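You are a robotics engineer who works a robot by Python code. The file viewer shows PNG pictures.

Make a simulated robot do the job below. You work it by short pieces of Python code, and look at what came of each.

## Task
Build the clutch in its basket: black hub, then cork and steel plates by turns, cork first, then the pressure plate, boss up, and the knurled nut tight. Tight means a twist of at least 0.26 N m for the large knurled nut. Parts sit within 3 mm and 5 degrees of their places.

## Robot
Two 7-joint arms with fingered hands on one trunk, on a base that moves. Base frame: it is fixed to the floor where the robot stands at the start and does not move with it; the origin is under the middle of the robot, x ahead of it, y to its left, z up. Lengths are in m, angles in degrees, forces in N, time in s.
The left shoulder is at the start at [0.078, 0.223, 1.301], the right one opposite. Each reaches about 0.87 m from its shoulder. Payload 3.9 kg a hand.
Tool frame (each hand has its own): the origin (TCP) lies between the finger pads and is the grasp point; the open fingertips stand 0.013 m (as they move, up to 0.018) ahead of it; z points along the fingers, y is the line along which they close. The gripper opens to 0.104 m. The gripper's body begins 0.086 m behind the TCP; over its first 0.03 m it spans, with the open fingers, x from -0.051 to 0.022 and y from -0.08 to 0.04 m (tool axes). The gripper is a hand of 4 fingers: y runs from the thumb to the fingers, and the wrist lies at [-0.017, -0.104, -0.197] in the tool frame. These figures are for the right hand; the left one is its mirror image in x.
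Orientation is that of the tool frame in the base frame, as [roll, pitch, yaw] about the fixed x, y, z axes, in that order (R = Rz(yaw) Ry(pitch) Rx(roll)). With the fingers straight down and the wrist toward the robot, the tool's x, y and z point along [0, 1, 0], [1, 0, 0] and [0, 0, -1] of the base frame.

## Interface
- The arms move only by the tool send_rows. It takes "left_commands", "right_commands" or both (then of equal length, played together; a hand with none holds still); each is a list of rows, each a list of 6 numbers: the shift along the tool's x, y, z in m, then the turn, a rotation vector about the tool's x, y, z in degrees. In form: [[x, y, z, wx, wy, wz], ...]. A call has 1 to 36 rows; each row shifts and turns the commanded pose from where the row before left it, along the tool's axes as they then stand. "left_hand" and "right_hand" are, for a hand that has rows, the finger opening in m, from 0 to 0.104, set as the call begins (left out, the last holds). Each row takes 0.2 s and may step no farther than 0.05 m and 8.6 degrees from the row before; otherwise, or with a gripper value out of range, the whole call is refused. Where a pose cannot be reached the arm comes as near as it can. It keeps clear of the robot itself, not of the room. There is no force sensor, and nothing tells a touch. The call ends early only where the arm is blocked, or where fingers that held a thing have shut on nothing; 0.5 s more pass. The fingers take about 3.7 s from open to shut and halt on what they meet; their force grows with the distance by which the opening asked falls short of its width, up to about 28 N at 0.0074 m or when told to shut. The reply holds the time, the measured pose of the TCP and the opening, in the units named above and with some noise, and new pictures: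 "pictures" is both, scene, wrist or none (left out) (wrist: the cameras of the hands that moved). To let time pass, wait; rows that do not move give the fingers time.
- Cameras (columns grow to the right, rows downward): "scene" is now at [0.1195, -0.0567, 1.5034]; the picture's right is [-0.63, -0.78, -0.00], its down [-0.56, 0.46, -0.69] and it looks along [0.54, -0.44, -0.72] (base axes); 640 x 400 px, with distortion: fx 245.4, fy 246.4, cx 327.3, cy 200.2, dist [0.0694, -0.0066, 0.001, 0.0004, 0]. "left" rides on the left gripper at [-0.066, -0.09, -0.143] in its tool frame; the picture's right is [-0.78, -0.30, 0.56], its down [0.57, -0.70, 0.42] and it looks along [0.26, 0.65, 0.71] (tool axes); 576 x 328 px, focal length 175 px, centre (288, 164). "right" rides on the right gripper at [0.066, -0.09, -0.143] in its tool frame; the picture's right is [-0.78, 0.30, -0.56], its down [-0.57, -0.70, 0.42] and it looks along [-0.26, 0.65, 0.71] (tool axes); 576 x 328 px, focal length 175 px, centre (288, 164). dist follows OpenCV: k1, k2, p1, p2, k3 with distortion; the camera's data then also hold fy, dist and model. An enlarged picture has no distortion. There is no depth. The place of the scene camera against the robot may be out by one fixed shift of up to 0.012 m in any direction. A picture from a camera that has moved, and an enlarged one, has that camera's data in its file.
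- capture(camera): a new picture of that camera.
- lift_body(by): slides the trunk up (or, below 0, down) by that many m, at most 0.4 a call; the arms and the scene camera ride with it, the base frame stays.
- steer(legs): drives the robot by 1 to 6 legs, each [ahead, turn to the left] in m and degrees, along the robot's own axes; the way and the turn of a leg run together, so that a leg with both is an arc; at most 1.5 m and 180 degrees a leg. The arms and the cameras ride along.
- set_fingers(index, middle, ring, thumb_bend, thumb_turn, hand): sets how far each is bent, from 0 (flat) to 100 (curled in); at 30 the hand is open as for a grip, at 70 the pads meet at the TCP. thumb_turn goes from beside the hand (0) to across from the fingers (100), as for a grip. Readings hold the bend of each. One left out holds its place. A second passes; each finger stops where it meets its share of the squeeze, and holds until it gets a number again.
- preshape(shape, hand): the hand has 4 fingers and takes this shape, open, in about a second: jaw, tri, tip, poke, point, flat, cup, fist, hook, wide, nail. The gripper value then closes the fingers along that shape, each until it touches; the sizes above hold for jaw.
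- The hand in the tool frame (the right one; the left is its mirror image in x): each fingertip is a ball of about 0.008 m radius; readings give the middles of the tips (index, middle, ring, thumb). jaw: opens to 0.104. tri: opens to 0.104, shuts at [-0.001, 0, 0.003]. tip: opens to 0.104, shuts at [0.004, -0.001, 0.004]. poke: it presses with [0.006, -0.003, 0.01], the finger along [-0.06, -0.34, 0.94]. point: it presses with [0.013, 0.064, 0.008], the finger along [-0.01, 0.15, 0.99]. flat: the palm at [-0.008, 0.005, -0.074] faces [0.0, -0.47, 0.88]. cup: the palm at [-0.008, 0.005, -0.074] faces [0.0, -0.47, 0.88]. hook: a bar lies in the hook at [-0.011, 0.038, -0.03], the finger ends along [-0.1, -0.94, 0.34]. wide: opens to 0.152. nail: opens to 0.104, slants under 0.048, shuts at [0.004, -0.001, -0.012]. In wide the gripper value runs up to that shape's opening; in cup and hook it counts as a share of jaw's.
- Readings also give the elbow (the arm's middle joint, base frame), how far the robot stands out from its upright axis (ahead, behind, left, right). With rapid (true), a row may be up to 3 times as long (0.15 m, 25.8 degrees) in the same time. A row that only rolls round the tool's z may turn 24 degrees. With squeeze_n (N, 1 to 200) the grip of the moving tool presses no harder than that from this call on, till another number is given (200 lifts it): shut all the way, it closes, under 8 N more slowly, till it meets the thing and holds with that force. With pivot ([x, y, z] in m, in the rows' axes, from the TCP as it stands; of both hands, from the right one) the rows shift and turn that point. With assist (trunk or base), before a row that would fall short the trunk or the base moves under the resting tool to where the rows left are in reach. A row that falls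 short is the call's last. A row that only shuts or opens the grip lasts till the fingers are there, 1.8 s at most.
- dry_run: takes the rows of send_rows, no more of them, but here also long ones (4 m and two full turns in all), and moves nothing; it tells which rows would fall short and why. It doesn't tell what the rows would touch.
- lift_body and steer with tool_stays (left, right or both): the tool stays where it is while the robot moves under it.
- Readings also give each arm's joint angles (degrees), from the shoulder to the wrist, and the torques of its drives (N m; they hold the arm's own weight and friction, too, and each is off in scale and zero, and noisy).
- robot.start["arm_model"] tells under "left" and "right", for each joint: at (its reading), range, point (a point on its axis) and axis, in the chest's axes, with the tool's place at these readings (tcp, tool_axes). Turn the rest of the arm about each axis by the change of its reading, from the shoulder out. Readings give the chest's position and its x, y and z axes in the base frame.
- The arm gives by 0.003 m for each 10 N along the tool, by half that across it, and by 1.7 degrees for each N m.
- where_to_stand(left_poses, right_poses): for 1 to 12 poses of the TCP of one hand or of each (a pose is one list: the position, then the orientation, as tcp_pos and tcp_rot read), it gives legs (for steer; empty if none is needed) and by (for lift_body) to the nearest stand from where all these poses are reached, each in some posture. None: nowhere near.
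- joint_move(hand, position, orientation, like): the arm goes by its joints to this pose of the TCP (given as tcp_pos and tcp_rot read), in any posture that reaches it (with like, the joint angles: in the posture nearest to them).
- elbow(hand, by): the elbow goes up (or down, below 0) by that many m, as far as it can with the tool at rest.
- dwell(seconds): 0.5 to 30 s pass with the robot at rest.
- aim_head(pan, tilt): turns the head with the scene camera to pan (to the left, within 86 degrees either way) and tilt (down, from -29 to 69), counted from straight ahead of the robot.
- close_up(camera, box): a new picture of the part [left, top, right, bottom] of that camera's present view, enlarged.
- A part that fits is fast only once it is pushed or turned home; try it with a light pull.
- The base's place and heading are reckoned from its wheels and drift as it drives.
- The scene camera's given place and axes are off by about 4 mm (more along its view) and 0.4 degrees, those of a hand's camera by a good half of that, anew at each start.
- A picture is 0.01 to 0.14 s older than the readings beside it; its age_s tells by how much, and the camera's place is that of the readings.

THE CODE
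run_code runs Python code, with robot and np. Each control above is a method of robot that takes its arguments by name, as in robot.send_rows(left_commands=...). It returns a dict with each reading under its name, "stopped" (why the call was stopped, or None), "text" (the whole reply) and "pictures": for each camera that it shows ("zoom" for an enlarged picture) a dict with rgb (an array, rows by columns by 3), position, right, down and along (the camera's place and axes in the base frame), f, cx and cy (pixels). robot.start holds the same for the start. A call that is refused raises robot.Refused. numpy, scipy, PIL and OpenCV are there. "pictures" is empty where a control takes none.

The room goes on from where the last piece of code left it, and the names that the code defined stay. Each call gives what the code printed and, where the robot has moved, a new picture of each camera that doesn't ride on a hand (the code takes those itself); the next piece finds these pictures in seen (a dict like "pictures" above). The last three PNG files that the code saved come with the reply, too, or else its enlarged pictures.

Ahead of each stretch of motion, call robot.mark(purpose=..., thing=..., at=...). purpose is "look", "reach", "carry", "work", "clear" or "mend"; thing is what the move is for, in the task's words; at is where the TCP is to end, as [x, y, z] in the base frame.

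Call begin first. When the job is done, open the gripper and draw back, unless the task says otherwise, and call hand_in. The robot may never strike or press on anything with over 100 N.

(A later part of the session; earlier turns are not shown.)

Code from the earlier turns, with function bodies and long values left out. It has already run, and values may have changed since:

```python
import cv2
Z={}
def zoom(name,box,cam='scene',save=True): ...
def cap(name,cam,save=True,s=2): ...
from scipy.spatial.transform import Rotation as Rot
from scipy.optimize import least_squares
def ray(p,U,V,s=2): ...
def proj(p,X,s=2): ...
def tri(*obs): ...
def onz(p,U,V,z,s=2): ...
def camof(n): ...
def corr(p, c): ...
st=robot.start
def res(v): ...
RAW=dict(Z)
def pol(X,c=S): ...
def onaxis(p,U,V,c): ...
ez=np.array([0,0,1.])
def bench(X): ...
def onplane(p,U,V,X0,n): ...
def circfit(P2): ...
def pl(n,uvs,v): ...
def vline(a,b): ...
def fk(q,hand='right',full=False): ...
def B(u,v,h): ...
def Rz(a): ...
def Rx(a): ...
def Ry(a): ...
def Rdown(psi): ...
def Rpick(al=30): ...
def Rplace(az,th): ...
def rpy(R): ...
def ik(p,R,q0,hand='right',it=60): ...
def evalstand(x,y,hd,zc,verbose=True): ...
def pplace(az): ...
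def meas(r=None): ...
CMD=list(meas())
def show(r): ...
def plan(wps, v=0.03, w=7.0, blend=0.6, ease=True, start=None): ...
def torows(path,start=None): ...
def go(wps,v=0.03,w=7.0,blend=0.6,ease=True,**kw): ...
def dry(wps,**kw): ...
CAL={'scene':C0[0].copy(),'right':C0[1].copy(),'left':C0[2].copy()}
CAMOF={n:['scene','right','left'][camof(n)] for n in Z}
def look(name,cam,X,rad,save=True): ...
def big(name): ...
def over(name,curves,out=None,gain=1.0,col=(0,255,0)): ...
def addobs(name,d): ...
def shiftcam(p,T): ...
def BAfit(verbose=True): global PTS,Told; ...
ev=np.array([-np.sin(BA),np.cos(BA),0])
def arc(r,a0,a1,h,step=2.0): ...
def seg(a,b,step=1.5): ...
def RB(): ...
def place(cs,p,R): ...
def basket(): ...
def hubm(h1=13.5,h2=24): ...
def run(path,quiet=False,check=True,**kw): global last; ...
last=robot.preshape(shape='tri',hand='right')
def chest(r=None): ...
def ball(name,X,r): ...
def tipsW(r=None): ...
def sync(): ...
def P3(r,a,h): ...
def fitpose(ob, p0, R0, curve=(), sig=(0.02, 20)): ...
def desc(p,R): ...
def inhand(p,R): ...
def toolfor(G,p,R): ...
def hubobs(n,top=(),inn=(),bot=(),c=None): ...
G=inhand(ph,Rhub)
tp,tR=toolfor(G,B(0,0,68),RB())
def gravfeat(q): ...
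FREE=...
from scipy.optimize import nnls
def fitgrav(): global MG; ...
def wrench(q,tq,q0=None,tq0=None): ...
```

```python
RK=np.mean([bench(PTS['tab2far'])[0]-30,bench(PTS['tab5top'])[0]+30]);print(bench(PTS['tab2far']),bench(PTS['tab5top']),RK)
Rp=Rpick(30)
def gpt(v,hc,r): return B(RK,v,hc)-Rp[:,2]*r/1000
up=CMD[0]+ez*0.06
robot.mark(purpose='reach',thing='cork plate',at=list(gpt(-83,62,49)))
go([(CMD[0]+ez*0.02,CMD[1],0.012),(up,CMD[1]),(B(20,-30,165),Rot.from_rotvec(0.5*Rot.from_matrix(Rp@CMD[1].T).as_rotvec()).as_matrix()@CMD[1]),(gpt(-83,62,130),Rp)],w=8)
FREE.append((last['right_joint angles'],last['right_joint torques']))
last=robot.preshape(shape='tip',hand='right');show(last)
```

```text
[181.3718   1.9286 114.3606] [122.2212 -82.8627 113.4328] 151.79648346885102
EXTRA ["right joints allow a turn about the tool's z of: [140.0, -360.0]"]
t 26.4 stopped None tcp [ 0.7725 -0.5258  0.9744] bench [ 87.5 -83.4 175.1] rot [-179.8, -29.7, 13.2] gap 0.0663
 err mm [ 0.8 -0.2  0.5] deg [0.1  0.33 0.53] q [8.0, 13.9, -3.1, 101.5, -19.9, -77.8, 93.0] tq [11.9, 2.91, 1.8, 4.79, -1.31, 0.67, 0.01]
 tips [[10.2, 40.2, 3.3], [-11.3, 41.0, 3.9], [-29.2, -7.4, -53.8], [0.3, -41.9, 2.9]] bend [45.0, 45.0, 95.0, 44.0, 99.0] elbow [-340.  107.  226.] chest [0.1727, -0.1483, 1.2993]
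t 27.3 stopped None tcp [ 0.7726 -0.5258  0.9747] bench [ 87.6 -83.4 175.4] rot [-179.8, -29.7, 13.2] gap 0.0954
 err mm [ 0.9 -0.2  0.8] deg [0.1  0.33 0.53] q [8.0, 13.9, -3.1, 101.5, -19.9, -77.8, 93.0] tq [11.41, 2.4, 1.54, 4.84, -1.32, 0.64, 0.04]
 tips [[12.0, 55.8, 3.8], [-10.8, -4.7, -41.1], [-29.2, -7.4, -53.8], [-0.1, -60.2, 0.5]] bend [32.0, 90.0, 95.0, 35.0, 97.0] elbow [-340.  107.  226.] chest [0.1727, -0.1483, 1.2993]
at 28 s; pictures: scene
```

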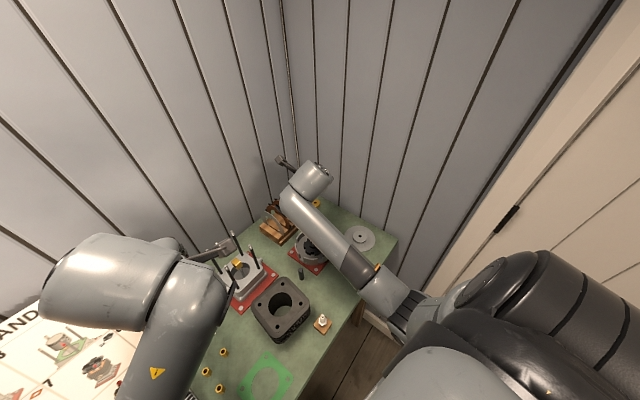

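```python
go([(gpt(-83,62,84),Rp)],v=0.004,right_hand=0.014)
cap('r2','right');RAW['r2']=Z['r2'];CAMOF['r2']='right';Z['r2']=corr(RAW['r2'],CAL['right'])
look('G_r','right',gpt(-83,62,60),0.06,save=False);over('G_r',[ball('G_r',t,0.008) for t in tipsW()],gain=1.8)
look('G_l','left',gpt(-70,62,80),0.08,save=False);over('G_l',[ball('G_l',t,0.008) for t in tipsW()],gain=1.5)
```

```text
EXTRA ["right joints allow a turn about the tool's z of: [130.0, -360.0]"]
t 30.6 stopped None tcp [ 0.7939 -0.5192  0.9345] bench [109.8 -81.7 135.2] rot [-179.8, -29.7, 13.2] gap 0.0146
 err mm [-0.3  1.3  0.4] deg [0.1  0.33 0.53] q [10.1, 12.9, -4.4, 92.0, -22.0, -71.3, 97.0] tq [11.37, 2.17, 1.45, 4.59, -1.43, 0.67, 0.08]
 tips [[8.3, 14.5, 4.2], [-11.3, -4.5, -46.1], [-29.5, -7.4, -54.5], [0.3, -16.3, 3.4]] bend [65.0, 93.0, 95.0, 65.0, 100.0] elbow [-329.  106.  229.] chest [0.1728, -0.1483, 1.2993]
r2 {'position': array([ 0.7614, -0.4369,  1.0919]), 'right': array([-0.857 , -0.5059,  0.0976]), 'down': array([-0.4399,  0.6199, -0.6498]), 'along': array([ 0.2682, -0.5998, -0.7539]), 'f': 174.9, 'cx': 288.0, 'cy': 164.0, 'age_s': 0.1}
at 31 s; pictures: scene, r2.png, G_r.png, G_l.png
```

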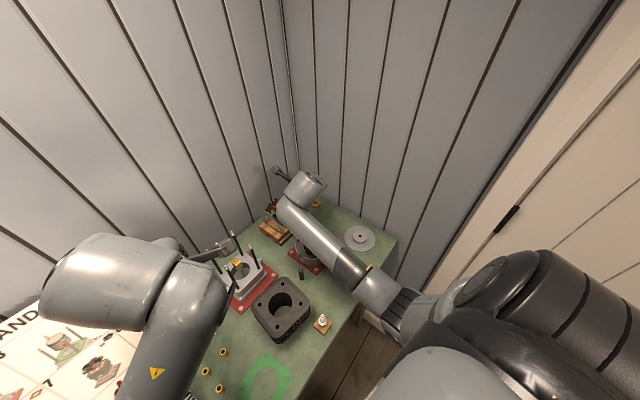

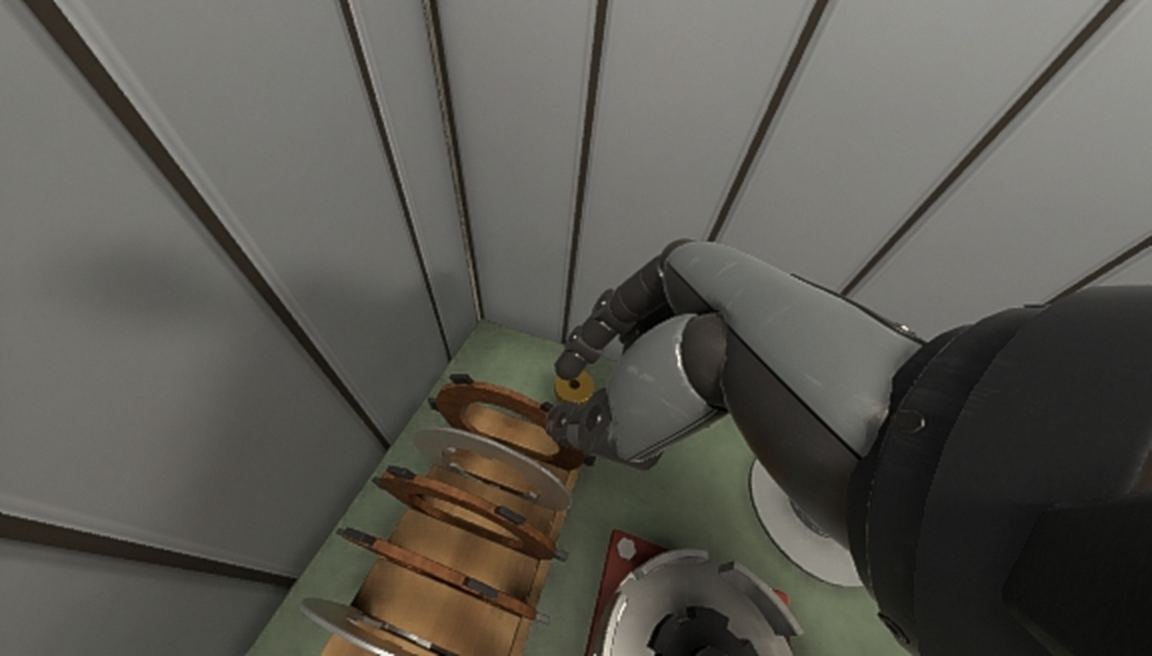

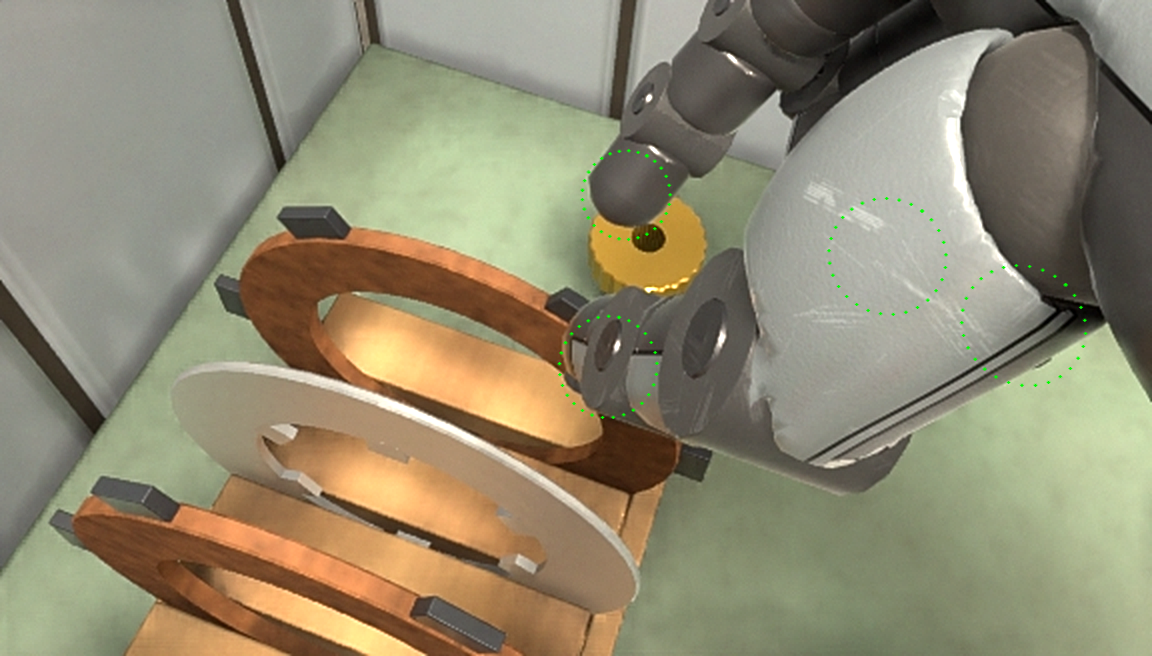

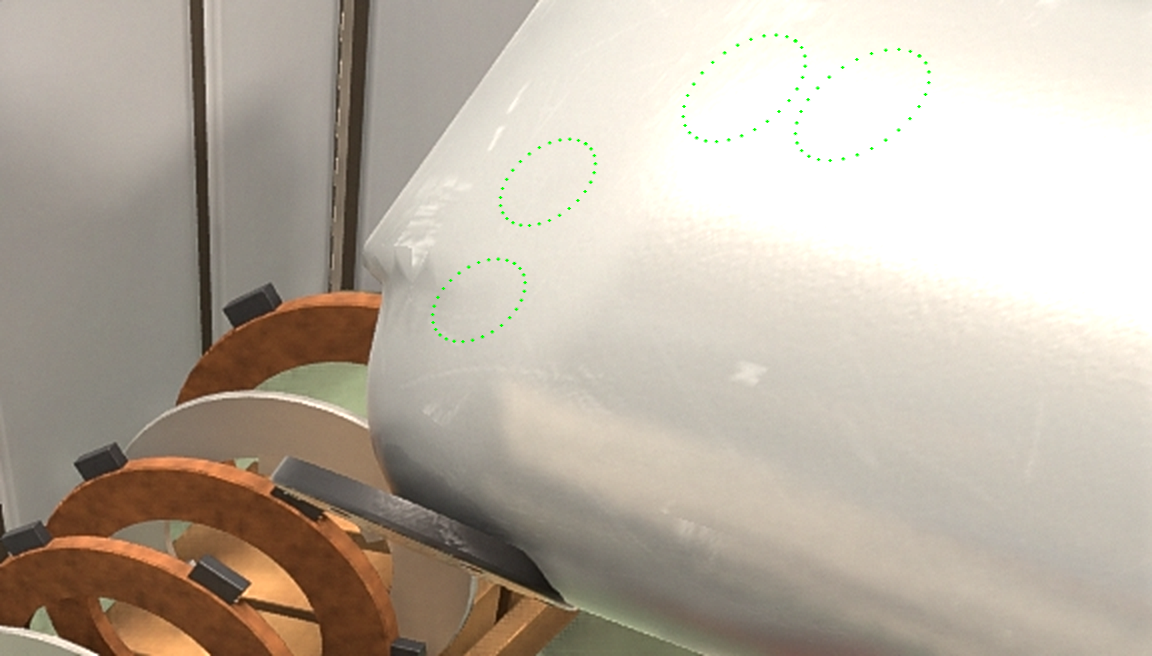

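```python
def fing(**kw):
    global last
    last=robot.set_fingers(hand='right',**kw)
    extra=[l for l in last['text'].split('\n') if not l.startswith(('t:','left_','right_','trunk travel','robot x','stands out','chest ','head pan','right joints allow'))]
    if extra: print('EXTRA',extra)
    show(last)
fing(thumb_turn=94)
def cork(t=3.6,faces=(0,1)):
    cs=[]
    for h in [(-t/2,t/2)[f] for f in faces]:
        cs+=[arc(54,0,360,h,2.5),arc(36,0,360,h,2.5)]
        for i in range(6):
            c=np.vstack([seg([53.5,-6.75,h],[60.7,-6.75,h]),seg([60.7,-6.75,h],[60.7,6.75,h]),seg([60.7,6.75,h],[53.5,6.75,h])]);cs.append(c@Rz(60*i).T)
    return cs
def steel(t=2,faces=(0,1)):
    cs=[]
    for h in [(-t/2,t/2)[f] for f in faces]:
        cs+=[arc(54,0,360,h,2.5),arc(33.5,0,360,h,2.5)]
        for i in range(6):
            c=np.vstack([seg([33.2,-4.5,h],[28.5,-4.5,h]),seg([28.5,-4.5,h],[28.5,4.5,h]),seg([28.5,4.5,h],[33.2,4.5,h])]);cs.append(c@Rz(30+60*i).T)
    return cs
# plate frame: x from the grip toward the centre, z toward the thumb
Rr=np.c_[Rp[:,2],np.cross(ev,Rp[:,2]),ev]
VP={1:30.0,2:2.0,3:-25.8,4:-54.5,5:-83}
cs=[]
for i in VP: cs+=place(steel(faces=(1,)),B(RK,VP[i],57.5),Rr) if i in(1,4) else place(cork(faces=(1,)),B(RK,VP[i],61.5),Rr)
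look('G_r','right',gpt(-55,62,40),0.085,save=False);over('G_r',cs+[ball('G_r',t,0.008) for t in tipsW()[[0,3]]],gain=1.5)
```

```text
t 31.5 stopped None tcp [ 0.7937 -0.5193  0.9343] bench [109.6 -81.7 135. ] rot [-179.8, -29.7, 13.2] gap 0.0155
 err mm [-0.5  1.2  0.2] deg [0.1  0.33 0.53] q [10.1, 12.9, -4.3, 92.0, -22.0, -71.3, 97.0] tq [11.96, 2.59, 1.33, 4.71, -1.36, 0.59, 0.03]
 tips [[8.3, 14.5, 4.2], [-11.3, -4.5, -46.1], [-29.5, -7.4, -54.5], [8.3, -16.5, 2.5]] bend [65.0, 93.0, 95.0, 64.0, 96.0] elbow [-330.  109.  226.] chest [0.1727, -0.1483, 1.2993]
at 32 s; pictures: scene, G_r.png
```

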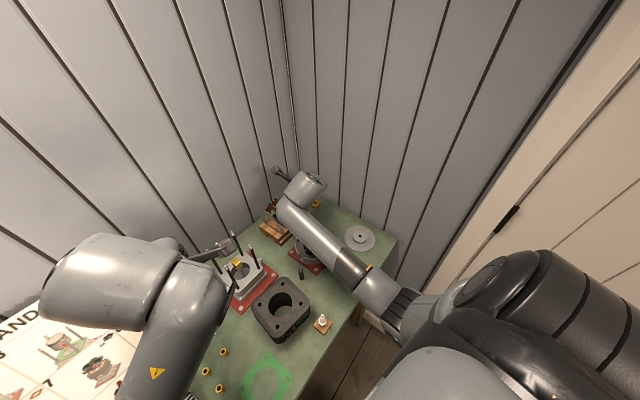

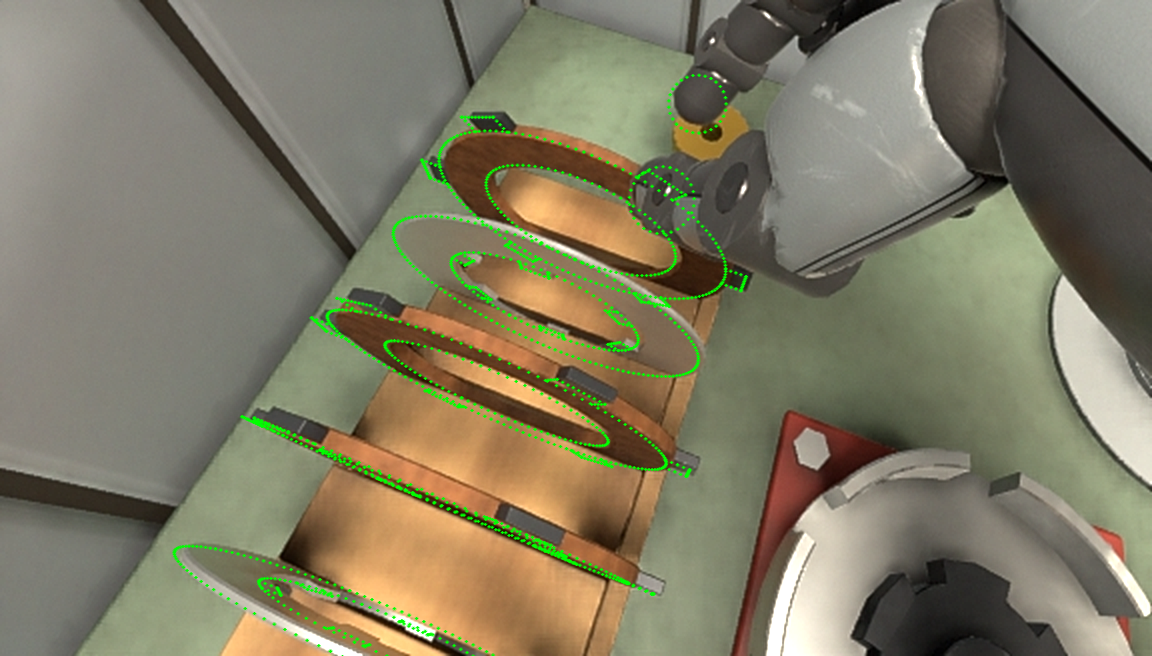

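```python
RK=150.6
gp=np.array([0.008,-0.001,0.0035])
def pickT(i,r,dv=0): return gpt(VP[i]+dv,57.5 if i in(1,4) else 61.5,r)-Rp@gp
CMD[:]=meas()
robot.mark(purpose='reach',thing='cork plate',at=list(pickT(5,46.5,-1.5)))
go([(pickT(5,73,-1.5),Rp),(pickT(5,46.5,-1.5),Rp)],v=0.01,squeeze_n=200)
fing(index=78,thumb_bend=78)
look('H_r','right',gpt(-75,62,30),0.07,save=False);over('H_r',place(cork(faces=(1,)),B(RK,VP[5],61.5),Rr)+[ball('H_r',t,0.008) for t in tipsW()[[0,3]]],gain=1.5)
```

```text
EXTRA ["right joints allow a turn about the tool's z of: [120.0, -360.0]"]
t 33.2 stopped None tcp [ 0.8056 -0.521   0.8989] bench [120.8 -86.   99.6] rot [179.9, -30.1, 12.8] gap 0.0155
 err mm [ 2.2 -0.  -1.2] deg [-0.06 -0.12 -0.02] q [11.0, 12.2, -5.0, 84.6, -24.5, -65.7, 101.2] tq [12.28, 2.24, 1.43, 4.97, -1.43, 0.52, 0.06]
 tips [[8.3, 14.5, 4.2], [-11.3, -4.5, -46.1], [-29.5, -7.4, -54.5], [8.3, -16.5, 2.5]] bend [65.0, 93.0, 95.0, 64.0, 96.0] elbow [-324.  108.  225.] chest [0.1728, -0.1483, 1.2993]
t 34.2 stopped None tcp [ 0.8034 -0.5153  0.8971] bench [120.  -80.   97.8] rot [179.9, -30.0, 13.0] gap 0.0
 err mm [ 0.   5.7 -3. ] deg [-0.08 -0.02  0.18] q [10.8, 12.1, -5.2, 84.6, -24.4, -65.6, 101.1] tq [13.18, 5.13, 4.18, 5.5, -2.76, 0.57, 0.23]
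 tips [[8.6, 8.5, 1.8], [-11.3, -4.5, -46.1], [-29.5, -7.4, -54.5], [7.7, -6.3, 1.3]] bend [71.0, 93.0, 95.0, 69.0, 97.0] elbow [-326.  113.  226.] chest [0.1719, -0.1468, 1.2992]
at 34 s; pictures: scene, H_r.png
```

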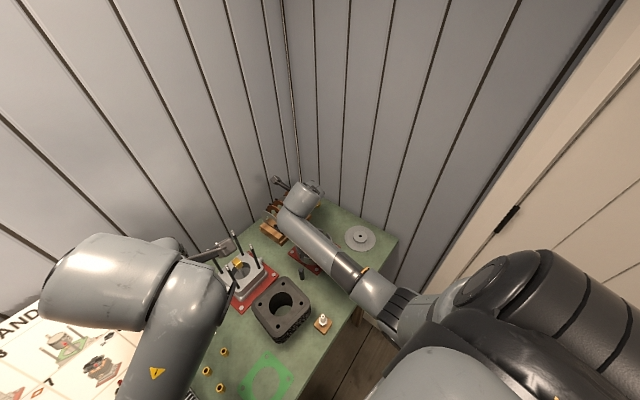

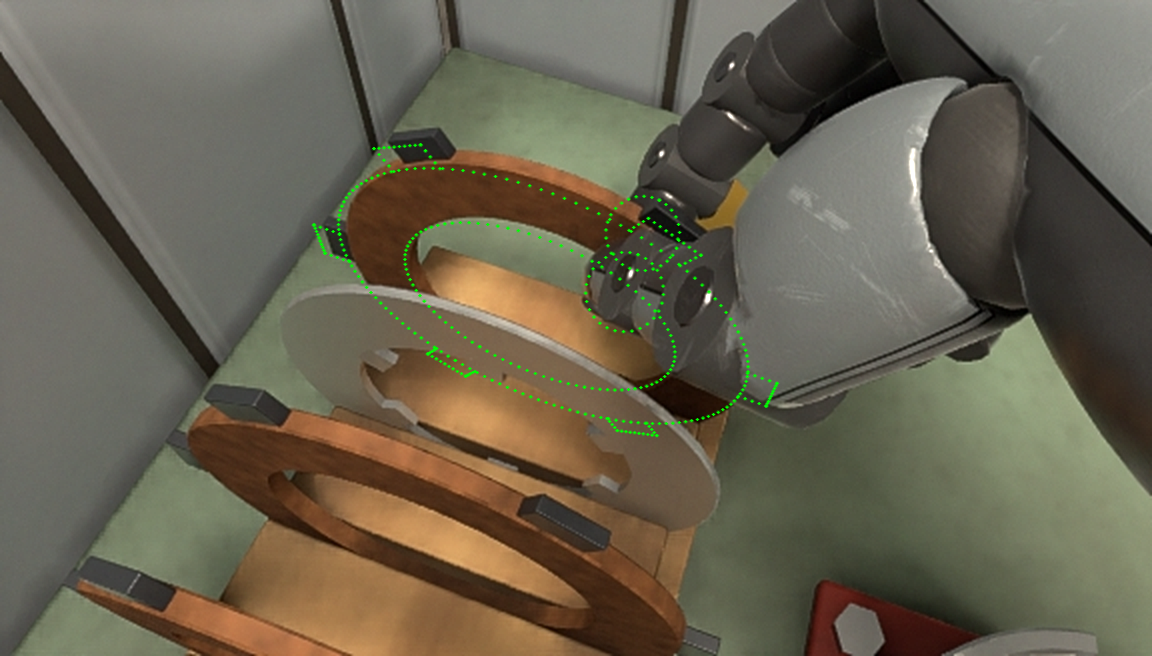

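```python
fing(index=82,thumb_bend=70)
look('H_r','right',gpt(-75,62,30),0.07,save=False);over('H_r',place(cork(faces=(1,)),B(RK,VP[5],61.5),Rr)+[ball('H_r',t,0.008) for t in tipsW()[[0,3]]],gain=1.5)
```

```text
t 36.1 stopped None tcp [ 0.804  -0.5209  0.8981] bench [119.3 -85.6  98.8] rot [-180.0, -30.0, 12.7] gap 0.0003
 err mm [ 0.6  0.1 -2. ] deg [ 0.    0.   -0.07] q [10.8, 13.1, -5.7, 84.8, -23.7, -65.8, 101.6] tq [12.16, 3.56, 2.2, 5.47, -1.65, 0.4, 0.07]
 tips [[7.0, 0.8, -2.2], [-11.3, -4.5, -46.1], [-29.5, -7.4, -54.5], [9.0, -13.3, 3.8]] bend [74.0, 93.0, 95.0, 68.0, 97.0] elbow [-325.  106.  226.] chest [0.1726, -0.1472, 1.2992]
at 36 s; pictures: scene, H_r.png
```

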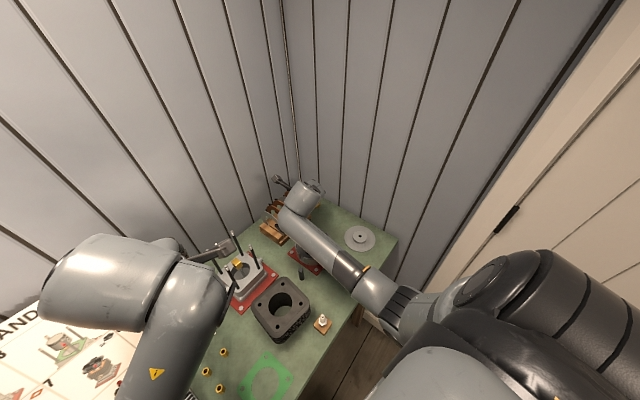

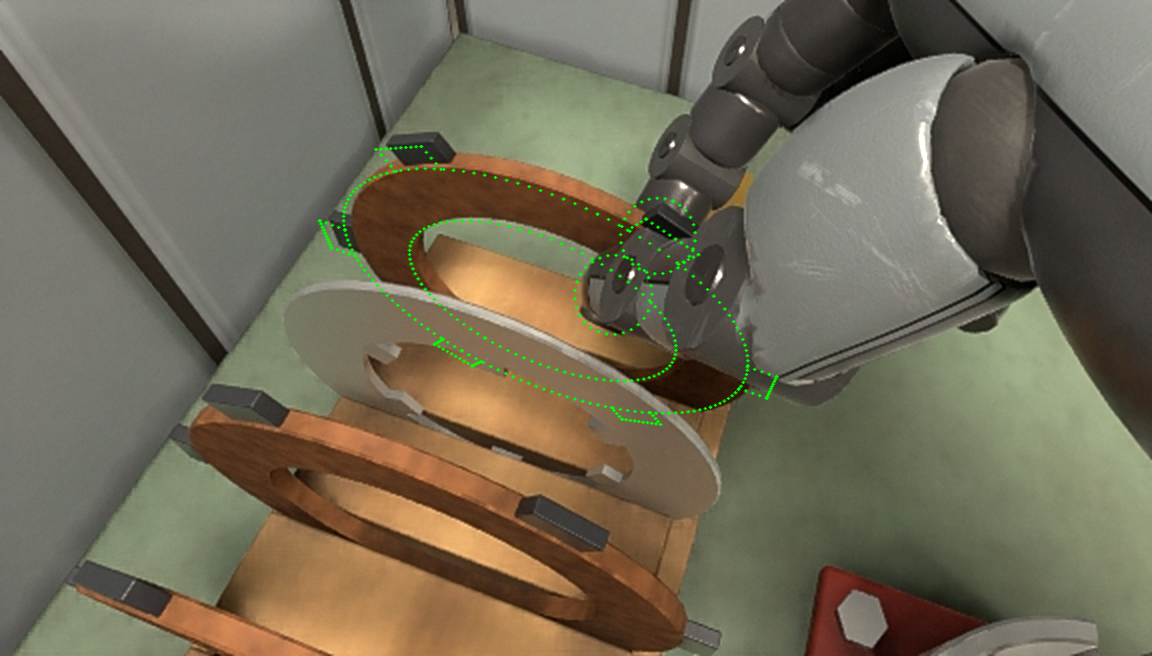

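```python
fing(index=72.5,thumb_bend=75)
robot.mark(purpose='carry',thing='cork plate',at=list(pplace(30)))
p0=CMD[0]+ev*0.0065
go([(p0+ez*0.002,Rp,0.006),(p0+ez*0.05,Rp,0.012)])
look('H_r','right',gpt(-75,112,20),0.07,save=False);over('H_r',place(cork(faces=(1,)),B(RK,VP[5],111.5),Rr)+[ball('H_r',t,0.008) for t in tipsW()[[0,3]]],gain=1.5)
```

```text
t 37.4 stopped None tcp [ 0.8045 -0.5186  0.8975] bench [120.3 -83.4  98.2] rot [-179.9, -30.0, 12.6] gap 0.0004
 err mm [ 1.1  2.4 -2.6] deg [ 0.08  0.02 -0.12] q [10.9, 12.9, -5.7, 84.8, -23.7, -66.2, 101.7] tq [12.63, 5.12, 4.08, 5.32, -2.68, 0.36, 0.16]
 tips [[6.8, 6.8, 2.5], [-11.3, -4.5, -46.1], [-29.5, -7.4, -54.5], [8.1, -8.7, 2.8]] bend [71.0, 93.0, 95.0, 70.0, 97.0] elbow [-324.  107.  229.] chest [0.1737, -0.1456, 1.3004]
EXTRA ["right joints allow a turn about the tool's z of: [120.0, -360.0]"]
t 39.8 stopped None tcp [ 0.8033 -0.5139  0.9478] bench [120.2 -78.6 148.5] rot [-180.0, -29.9, 12.4] gap 0.0
 err mm [ 1.4  0.7 -2.3] deg [-0.02  0.1  -0.37] q [12.1, 12.3, -4.5, 92.0, -22.9, -73.7, 97.3] tq [12.75, 2.2, 1.45, 5.05, -1.55, 0.61, 0.06]
 tips [[7.8, 8.4, 3.8], [-11.3, -4.5, -46.1], [-29.5, -7.4, -54.5], [8.2, -4.8, 1.5]] bend [70.0, 93.0, 95.0, 71.0, 97.0] elbow [-318.  111.  232.] chest [0.1719, -0.1481, 1.3]
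at 40 s; pictures: scene, H_r.png
```

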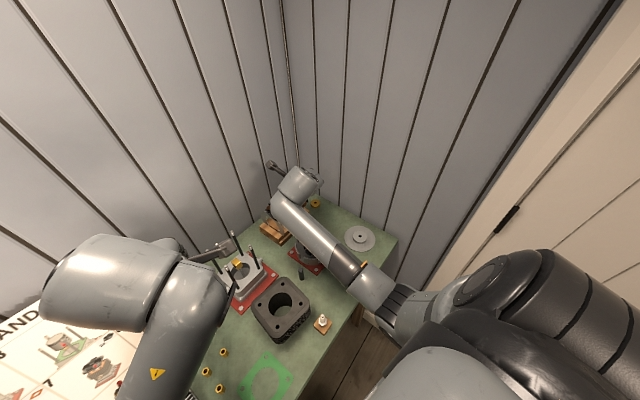

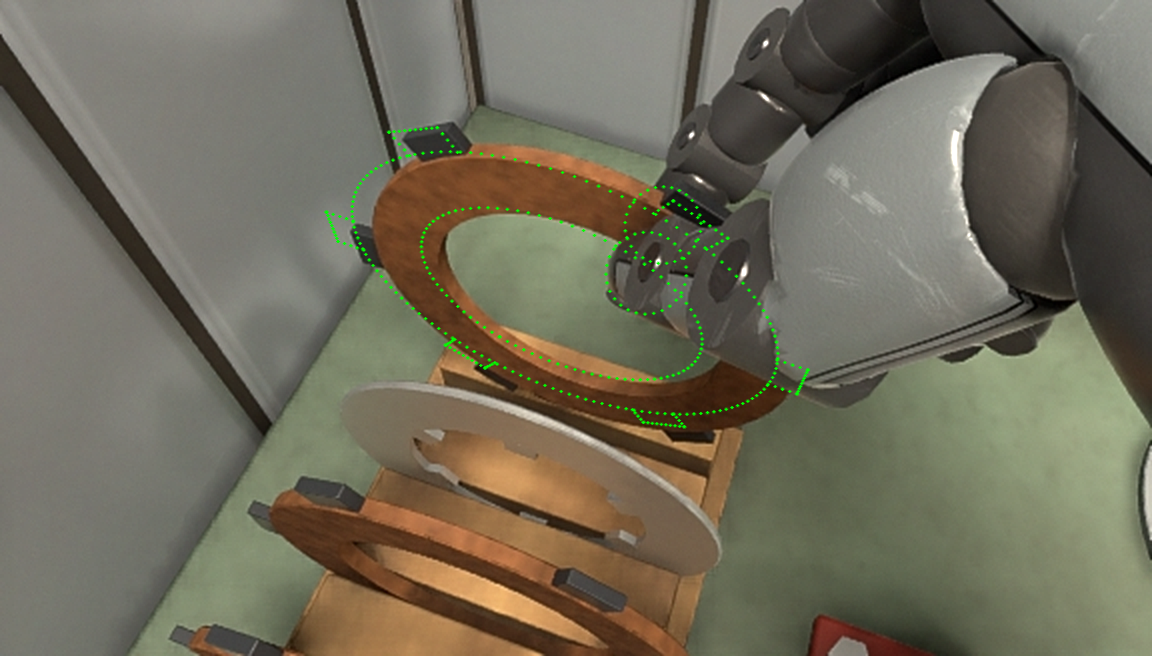

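```python
def Rpl(th,az=30.1): return RB()@Rz(az)@Ry(th)
def mixR(A,Bm,t): return Rot.from_rotvec(t*Rot.from_matrix(Bm@A.T).as_rotvec()).as_matrix()@A
G=inhand(B(RK,VP[5],111),Rr);print(G[0])
def carry(v,h=100,th=12):
    return [toolfor(G,B(125,v,175),Rr),toolfor(G,B(50,v*0.5,170),mixR(Rr,Rpl(th),0.5)),toolfor(G,B(5,0,h+25),mixR(Rr,Rpl(th),0.95)),toolfor(G,B(0,0,h),Rpl(th))+(0.02,)]
go(carry(VP[5]),w=7)
def look3(n,X,rad,cs=None,gain=1.3,cams=('scene','right','left')):
    for c in cams:
        try:
            look(n+c[0],c,X,rad,save=False);over(n+c[0],cs or [],gain=gain)
        except robot.Refused as e: print(c,e)
look3('I_',B(0,0,85),0.075,place(cork(faces=(1,)),B(0,0,100),Rpl(12)))
```

```text
[0.0077 0.0042 0.0477]
EXTRA ["right joints allow a turn about the tool's z of: [60.0, -360.0]"]
t 43.8 stopped None tcp [ 0.6311 -0.4891  0.9126] bench [-42.3 -16.3 113.3] rot [-102.3, 0.2, -47.5] gap 0.0
 err mm [ 1.   0.2 -1. ] deg [-0.18 -0.01 -0.4 ] q [-17.3, 14.4, 17.7, 117.9, 53.1, -81.4, 125.7] tq [4.79, 3.77, 2.08, 5.25, -0.1, 0.56, 0.03]
 tips [[7.8, 8.4, 3.8], [-11.3, -4.5, -46.1], [-29.5, -7.4, -54.5], [8.2, -4.8, 1.5]] bend [70.0, 93.0, 95.0, 71.0, 97.0] elbow [-480.  121.  227.] chest [0.1716, -0.1484, 1.2995]
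at 44 s; pictures: scene, I_s.png, I_r.png, I_l.png
```

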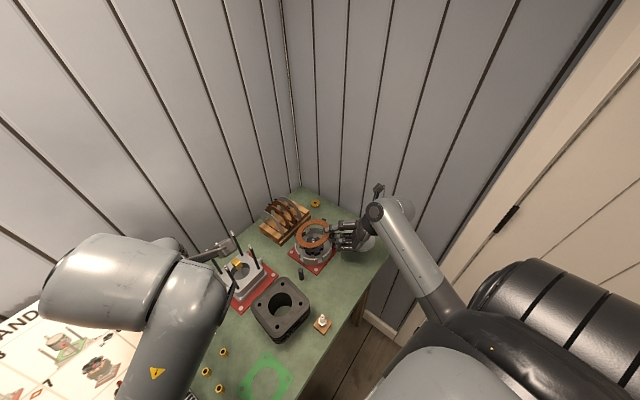

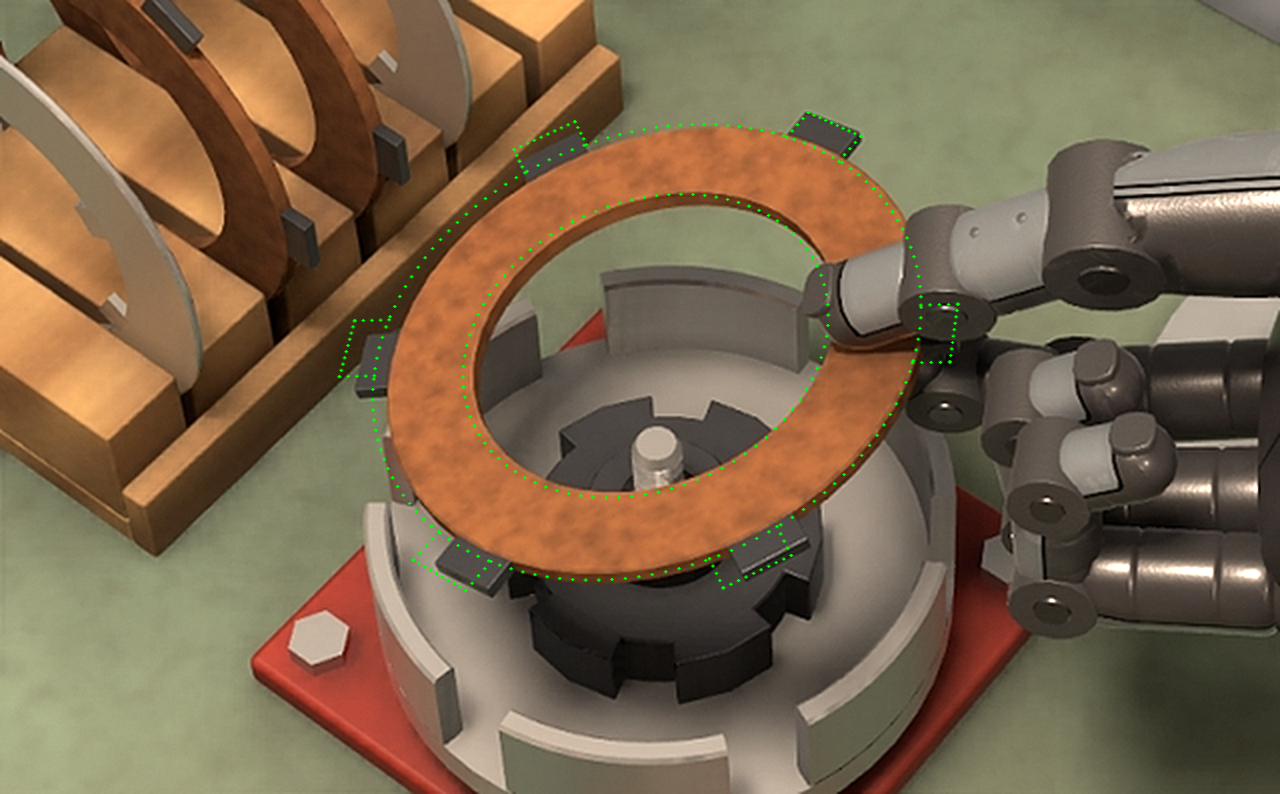

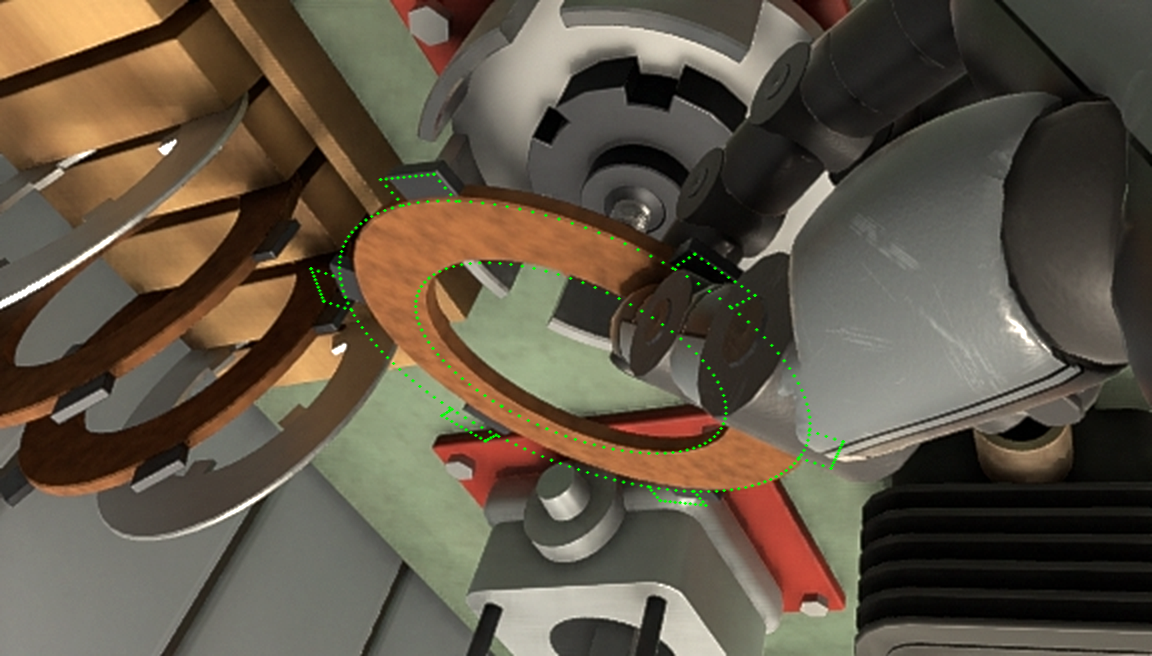

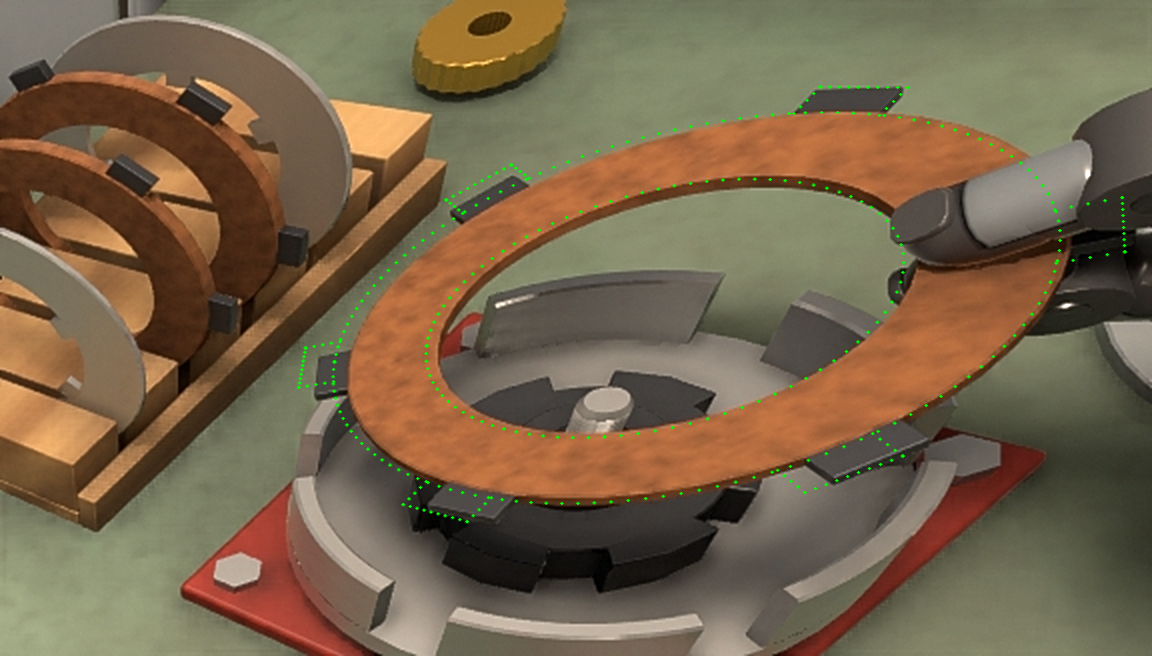

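```python
def chk(lst):
    for n,k,uv in lst: print(n,k,(proj(n,PTS[k])[0]-uv).round(1), (RB().T@(onz(n,*uv,PTS[k][2])-PTS[k])*1000).round(1)[:2])
chk([('I_s','stud',(656,446)),('I_s','boltL',(318.5,638)),('I_l','stud',(607.5,402)),('I_l','boltL',(237.5,568)),('I_r','boltR',(429,25)),('I_r','bolt4',(815,607))])
def tabobs(n,d): return [(n,Rz(a)@np.array([60.7,s*6.75,1.4]),*uv) for a,pr in d.items() for s,uv in zip((-1,1),pr) if uv]
o=tabobs('I_s',{240:[(861,138),(808,113)],300:[(581,133),(523,160)],0:[(366,336),(355,389)],60:[(436,562),(490,589)],120:[(742,571),(807,538)]})
o+=tabobs('I_l',{240:[(904,87),(815,88)],300:[(517,176),(451,210)],0:[(319,356),(314,394)],60:[(429,510),(495,520)],120:[(837,478),(928,440)]})
o+=tabobs('I_r',{240:[(434,171),(385,179)]})
cv=[('I_r',arc(54,0,360,1.8,.5),[(354,255),(385,335),(440,388),(530,445),(620,478),(720,490),(790,470)]),('I_r',arc(36,0,360,1.8,.5),[(480,259),(560,274),(427,298),(500,392),(600,440),(680,451)])]
pp_,Rr_=fitpose(o,B(0,0,100),Rpl(12),cv);desc(pp_,Rr_)
from scipy.ndimage import map_coordinates
def silh(kind):
    t={'cork':3.6,'steel':2.0}[kind];P=[];N=[]
    for a in np.arange(0,360,2.5):
        m=(a+30)%60-30;e=P3(1,a,0)
        if kind=='steel' or abs(m)>11: P.append(54*e);N.append(e)
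        if kind=='cork': P.append(36*e);N.append(-e)
        elif abs(m)<18: P.append(33.5*e);N.append(-e)
    for i in range(6):
        R=Rz(60*i+(30 if kind=='steel' else 0))
        L=[((60.7,y,0),(1,0,0)) for y in(-4,0,4)]+[((x,s*6.75,0),(0,s,0)) for x in(56,57,58,59) for s in(-1,1)] if kind=='cork' else [((28.5,y,0),(-1,0,0)) for y in(-2,2)]+[((x,s*4.5,0),(0,s,0)) for x in(29.7,30.4,31.1,31.8) for s in(-1,1)]
        for p,n in L: P.append(R@p);N.append(R@n)
    return np.array(P),np.array(N),t
def autofit(names,kind,p,R,widths=(14,8,5,4),skip=True):
    P,N,t=silh(kind)
    if skip: k=~((P[:,0]<-20)&(np.abs(P[:,1])<22));P=P[k];N=N[k]
    ims={n:cv2.GaussianBlur(Z[n]['rgb'].astype(float),(0,0),0.7) for n in names}
    for wd in widths:
        D=[]
        for n in names:
            view=(Z[n]['position']-(p+P@R.T/1000))@R
            Q=P.copy();Q[:,2]=np.where((view*N).sum(1)>0,-t/2,t/2)*np.sign(view[:,2])
            a=proj(n,p+Q@R.T/1000);T=np.cross([0,0,1],N);tg=proj(n,p+(Q+0.1*T)@R.T/1000)-a;nn=np.c_[-tg[:,1],tg[:,0]];nn/=np.linalg.norm(nn,axis=1)[:,None]
            ss=np.arange(-wd-1,wd+1.01,0.5);U=(a[:,None,:]+ss[None,:,None]*nn[:,None,:])/2-0.5
            I=np.stack([map_coordinates(ims[n][...,c],[U[...,1],U[...,0]],order=1,mode='nearest') for c in range(3)],-1)
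            g=np.linalg.norm(I[:,4:]-I[:,:-4],axis=2);j=g.argmax(1);h,w=ims[n].shape[:2]
            ok=(g.max(1)>5)&(j>0)&(j<g.shape[1]-1)&(a[:,0]>5)&(a[:,1]>5)&(a[:,0]<2*w-5)&(a[:,1]<2*h-5)
            D.append((n,Q[ok],(a+nn*ss[2:-2][j][:,None])[ok],nn[ok]))
        def res(v):
            R2=Rot.from_rotvec(v[3:]).as_matrix()@R
            return np.concatenate([((proj(n,p+v[:3]+Q@R2.T/1000)-b)*nn).sum(1) for n,Q,b,nn in D])
        s=least_squares(res,np.zeros(6),x_scale=[.001]*3+[.02]*3,loss='cauchy',f_scale=max(1.2,wd/4))
        p=p+s.x[:3];R=Rot.from_rotvec(s.x[3:]).as_matrix()@R
    print('auto n',len(s.fun),'med',np.median(np.abs(s.fun)).round(2),end=' ');desc(p,R)
    return p,R
for nm in(['I_s','I_r'],['I_s'],['I_l','I_r'],['I_s','I_r','I_l']): pa,Ra=autofit(nm,'cork',pp_,Rr_)
print('tips in plate frame',((tipsW()-pa)@Ra*1000).round(1))
for nm,o in{'DIP':[('I_s',943,412),('I_l',1072,312)],'DIPr':[('I_s',950,350),('I_r',702,185)]}.items():
    X,e=tri(*o);print(nm,((X-pa)@Ra*1000).round(1),e)
tp,tR=meas()
for nm,uv,x in[('DIP',(702,185),0.0175),('PIP',(782,78),0.020)]:
    X=onplane('I_r',*uv,tp+tR[:,0]*x,tR[:,0]);print(nm,((X-tp)@tR*1000).round(1),((X-pa)@Ra*1000).round(1))
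look('I_r2','right',tipsW()[0]-tR[:,2]*0.012,0.03,save=False);over('I_r2',[ball('I_r2',t,0.008) for t in tipsW()[[0,3]]],gain=2.2)
over('I_s',place(cork(),pa,Ra));over('I_r',place(cork(),pa,Ra)+basket())
```

```text
I_s stud [-2.1  0. ] [-0.4 -0.2]
I_s boltL [-2.6 -1.5] [-0.7  0. ]
I_l stud [-5.3 -0.1] [-0.8 -0.4]
I_l boltL [-4.8  1. ] [-0.8 -1. ]
I_r boltR [ 326.6 -108.8] [100.2   2.2]
I_r bolt4 [-108.5 -169.4] [ -2.9 121.9]
fit rms px 3.64 max 8.9
bench [ -1.7  -1.3 100.4] rpy in bench [ 2.3 14.  32. ]
auto n 392 med 0.96 bench [ -1.   -1.5 100. ] rpy in bench [ 2.  14.6 32.2]
auto n 239 med 0.58 bench [ 1.9 -4.7 94.1] rpy in bench [ 1.3 14.1 32.2]
auto n 380 med 0.98 bench [-1.4 -1.7 99.9] rpy in bench [ 2.4 14.3 32.3]
auto n 603 med 1.03 bench [-1.1 -1.6 99.9] rpy in bench [ 2.2 14.4 32.3]
tips in plate frame [[-40.9   1.4  -6.1]
 [-90.4  22.9   4.4]
 [-98.1  41.5   6.5]
 [-43.7   1.5   7. ]]
DIP [-54.   10.2 -14.9] [0.0002 0.0002]
DIPr [-53.6  -6.4 -17.2] [0.0004 0.0004]
DIP [ 17.5  15.6 -13.8] [-58.6  -7.7 -13.7]
PIP [ 20.   26.8 -36. ] [-80.4  -9.6 -25.8]
at 44 s; pictures: I_r2.png, I_s.png, I_r.png
```

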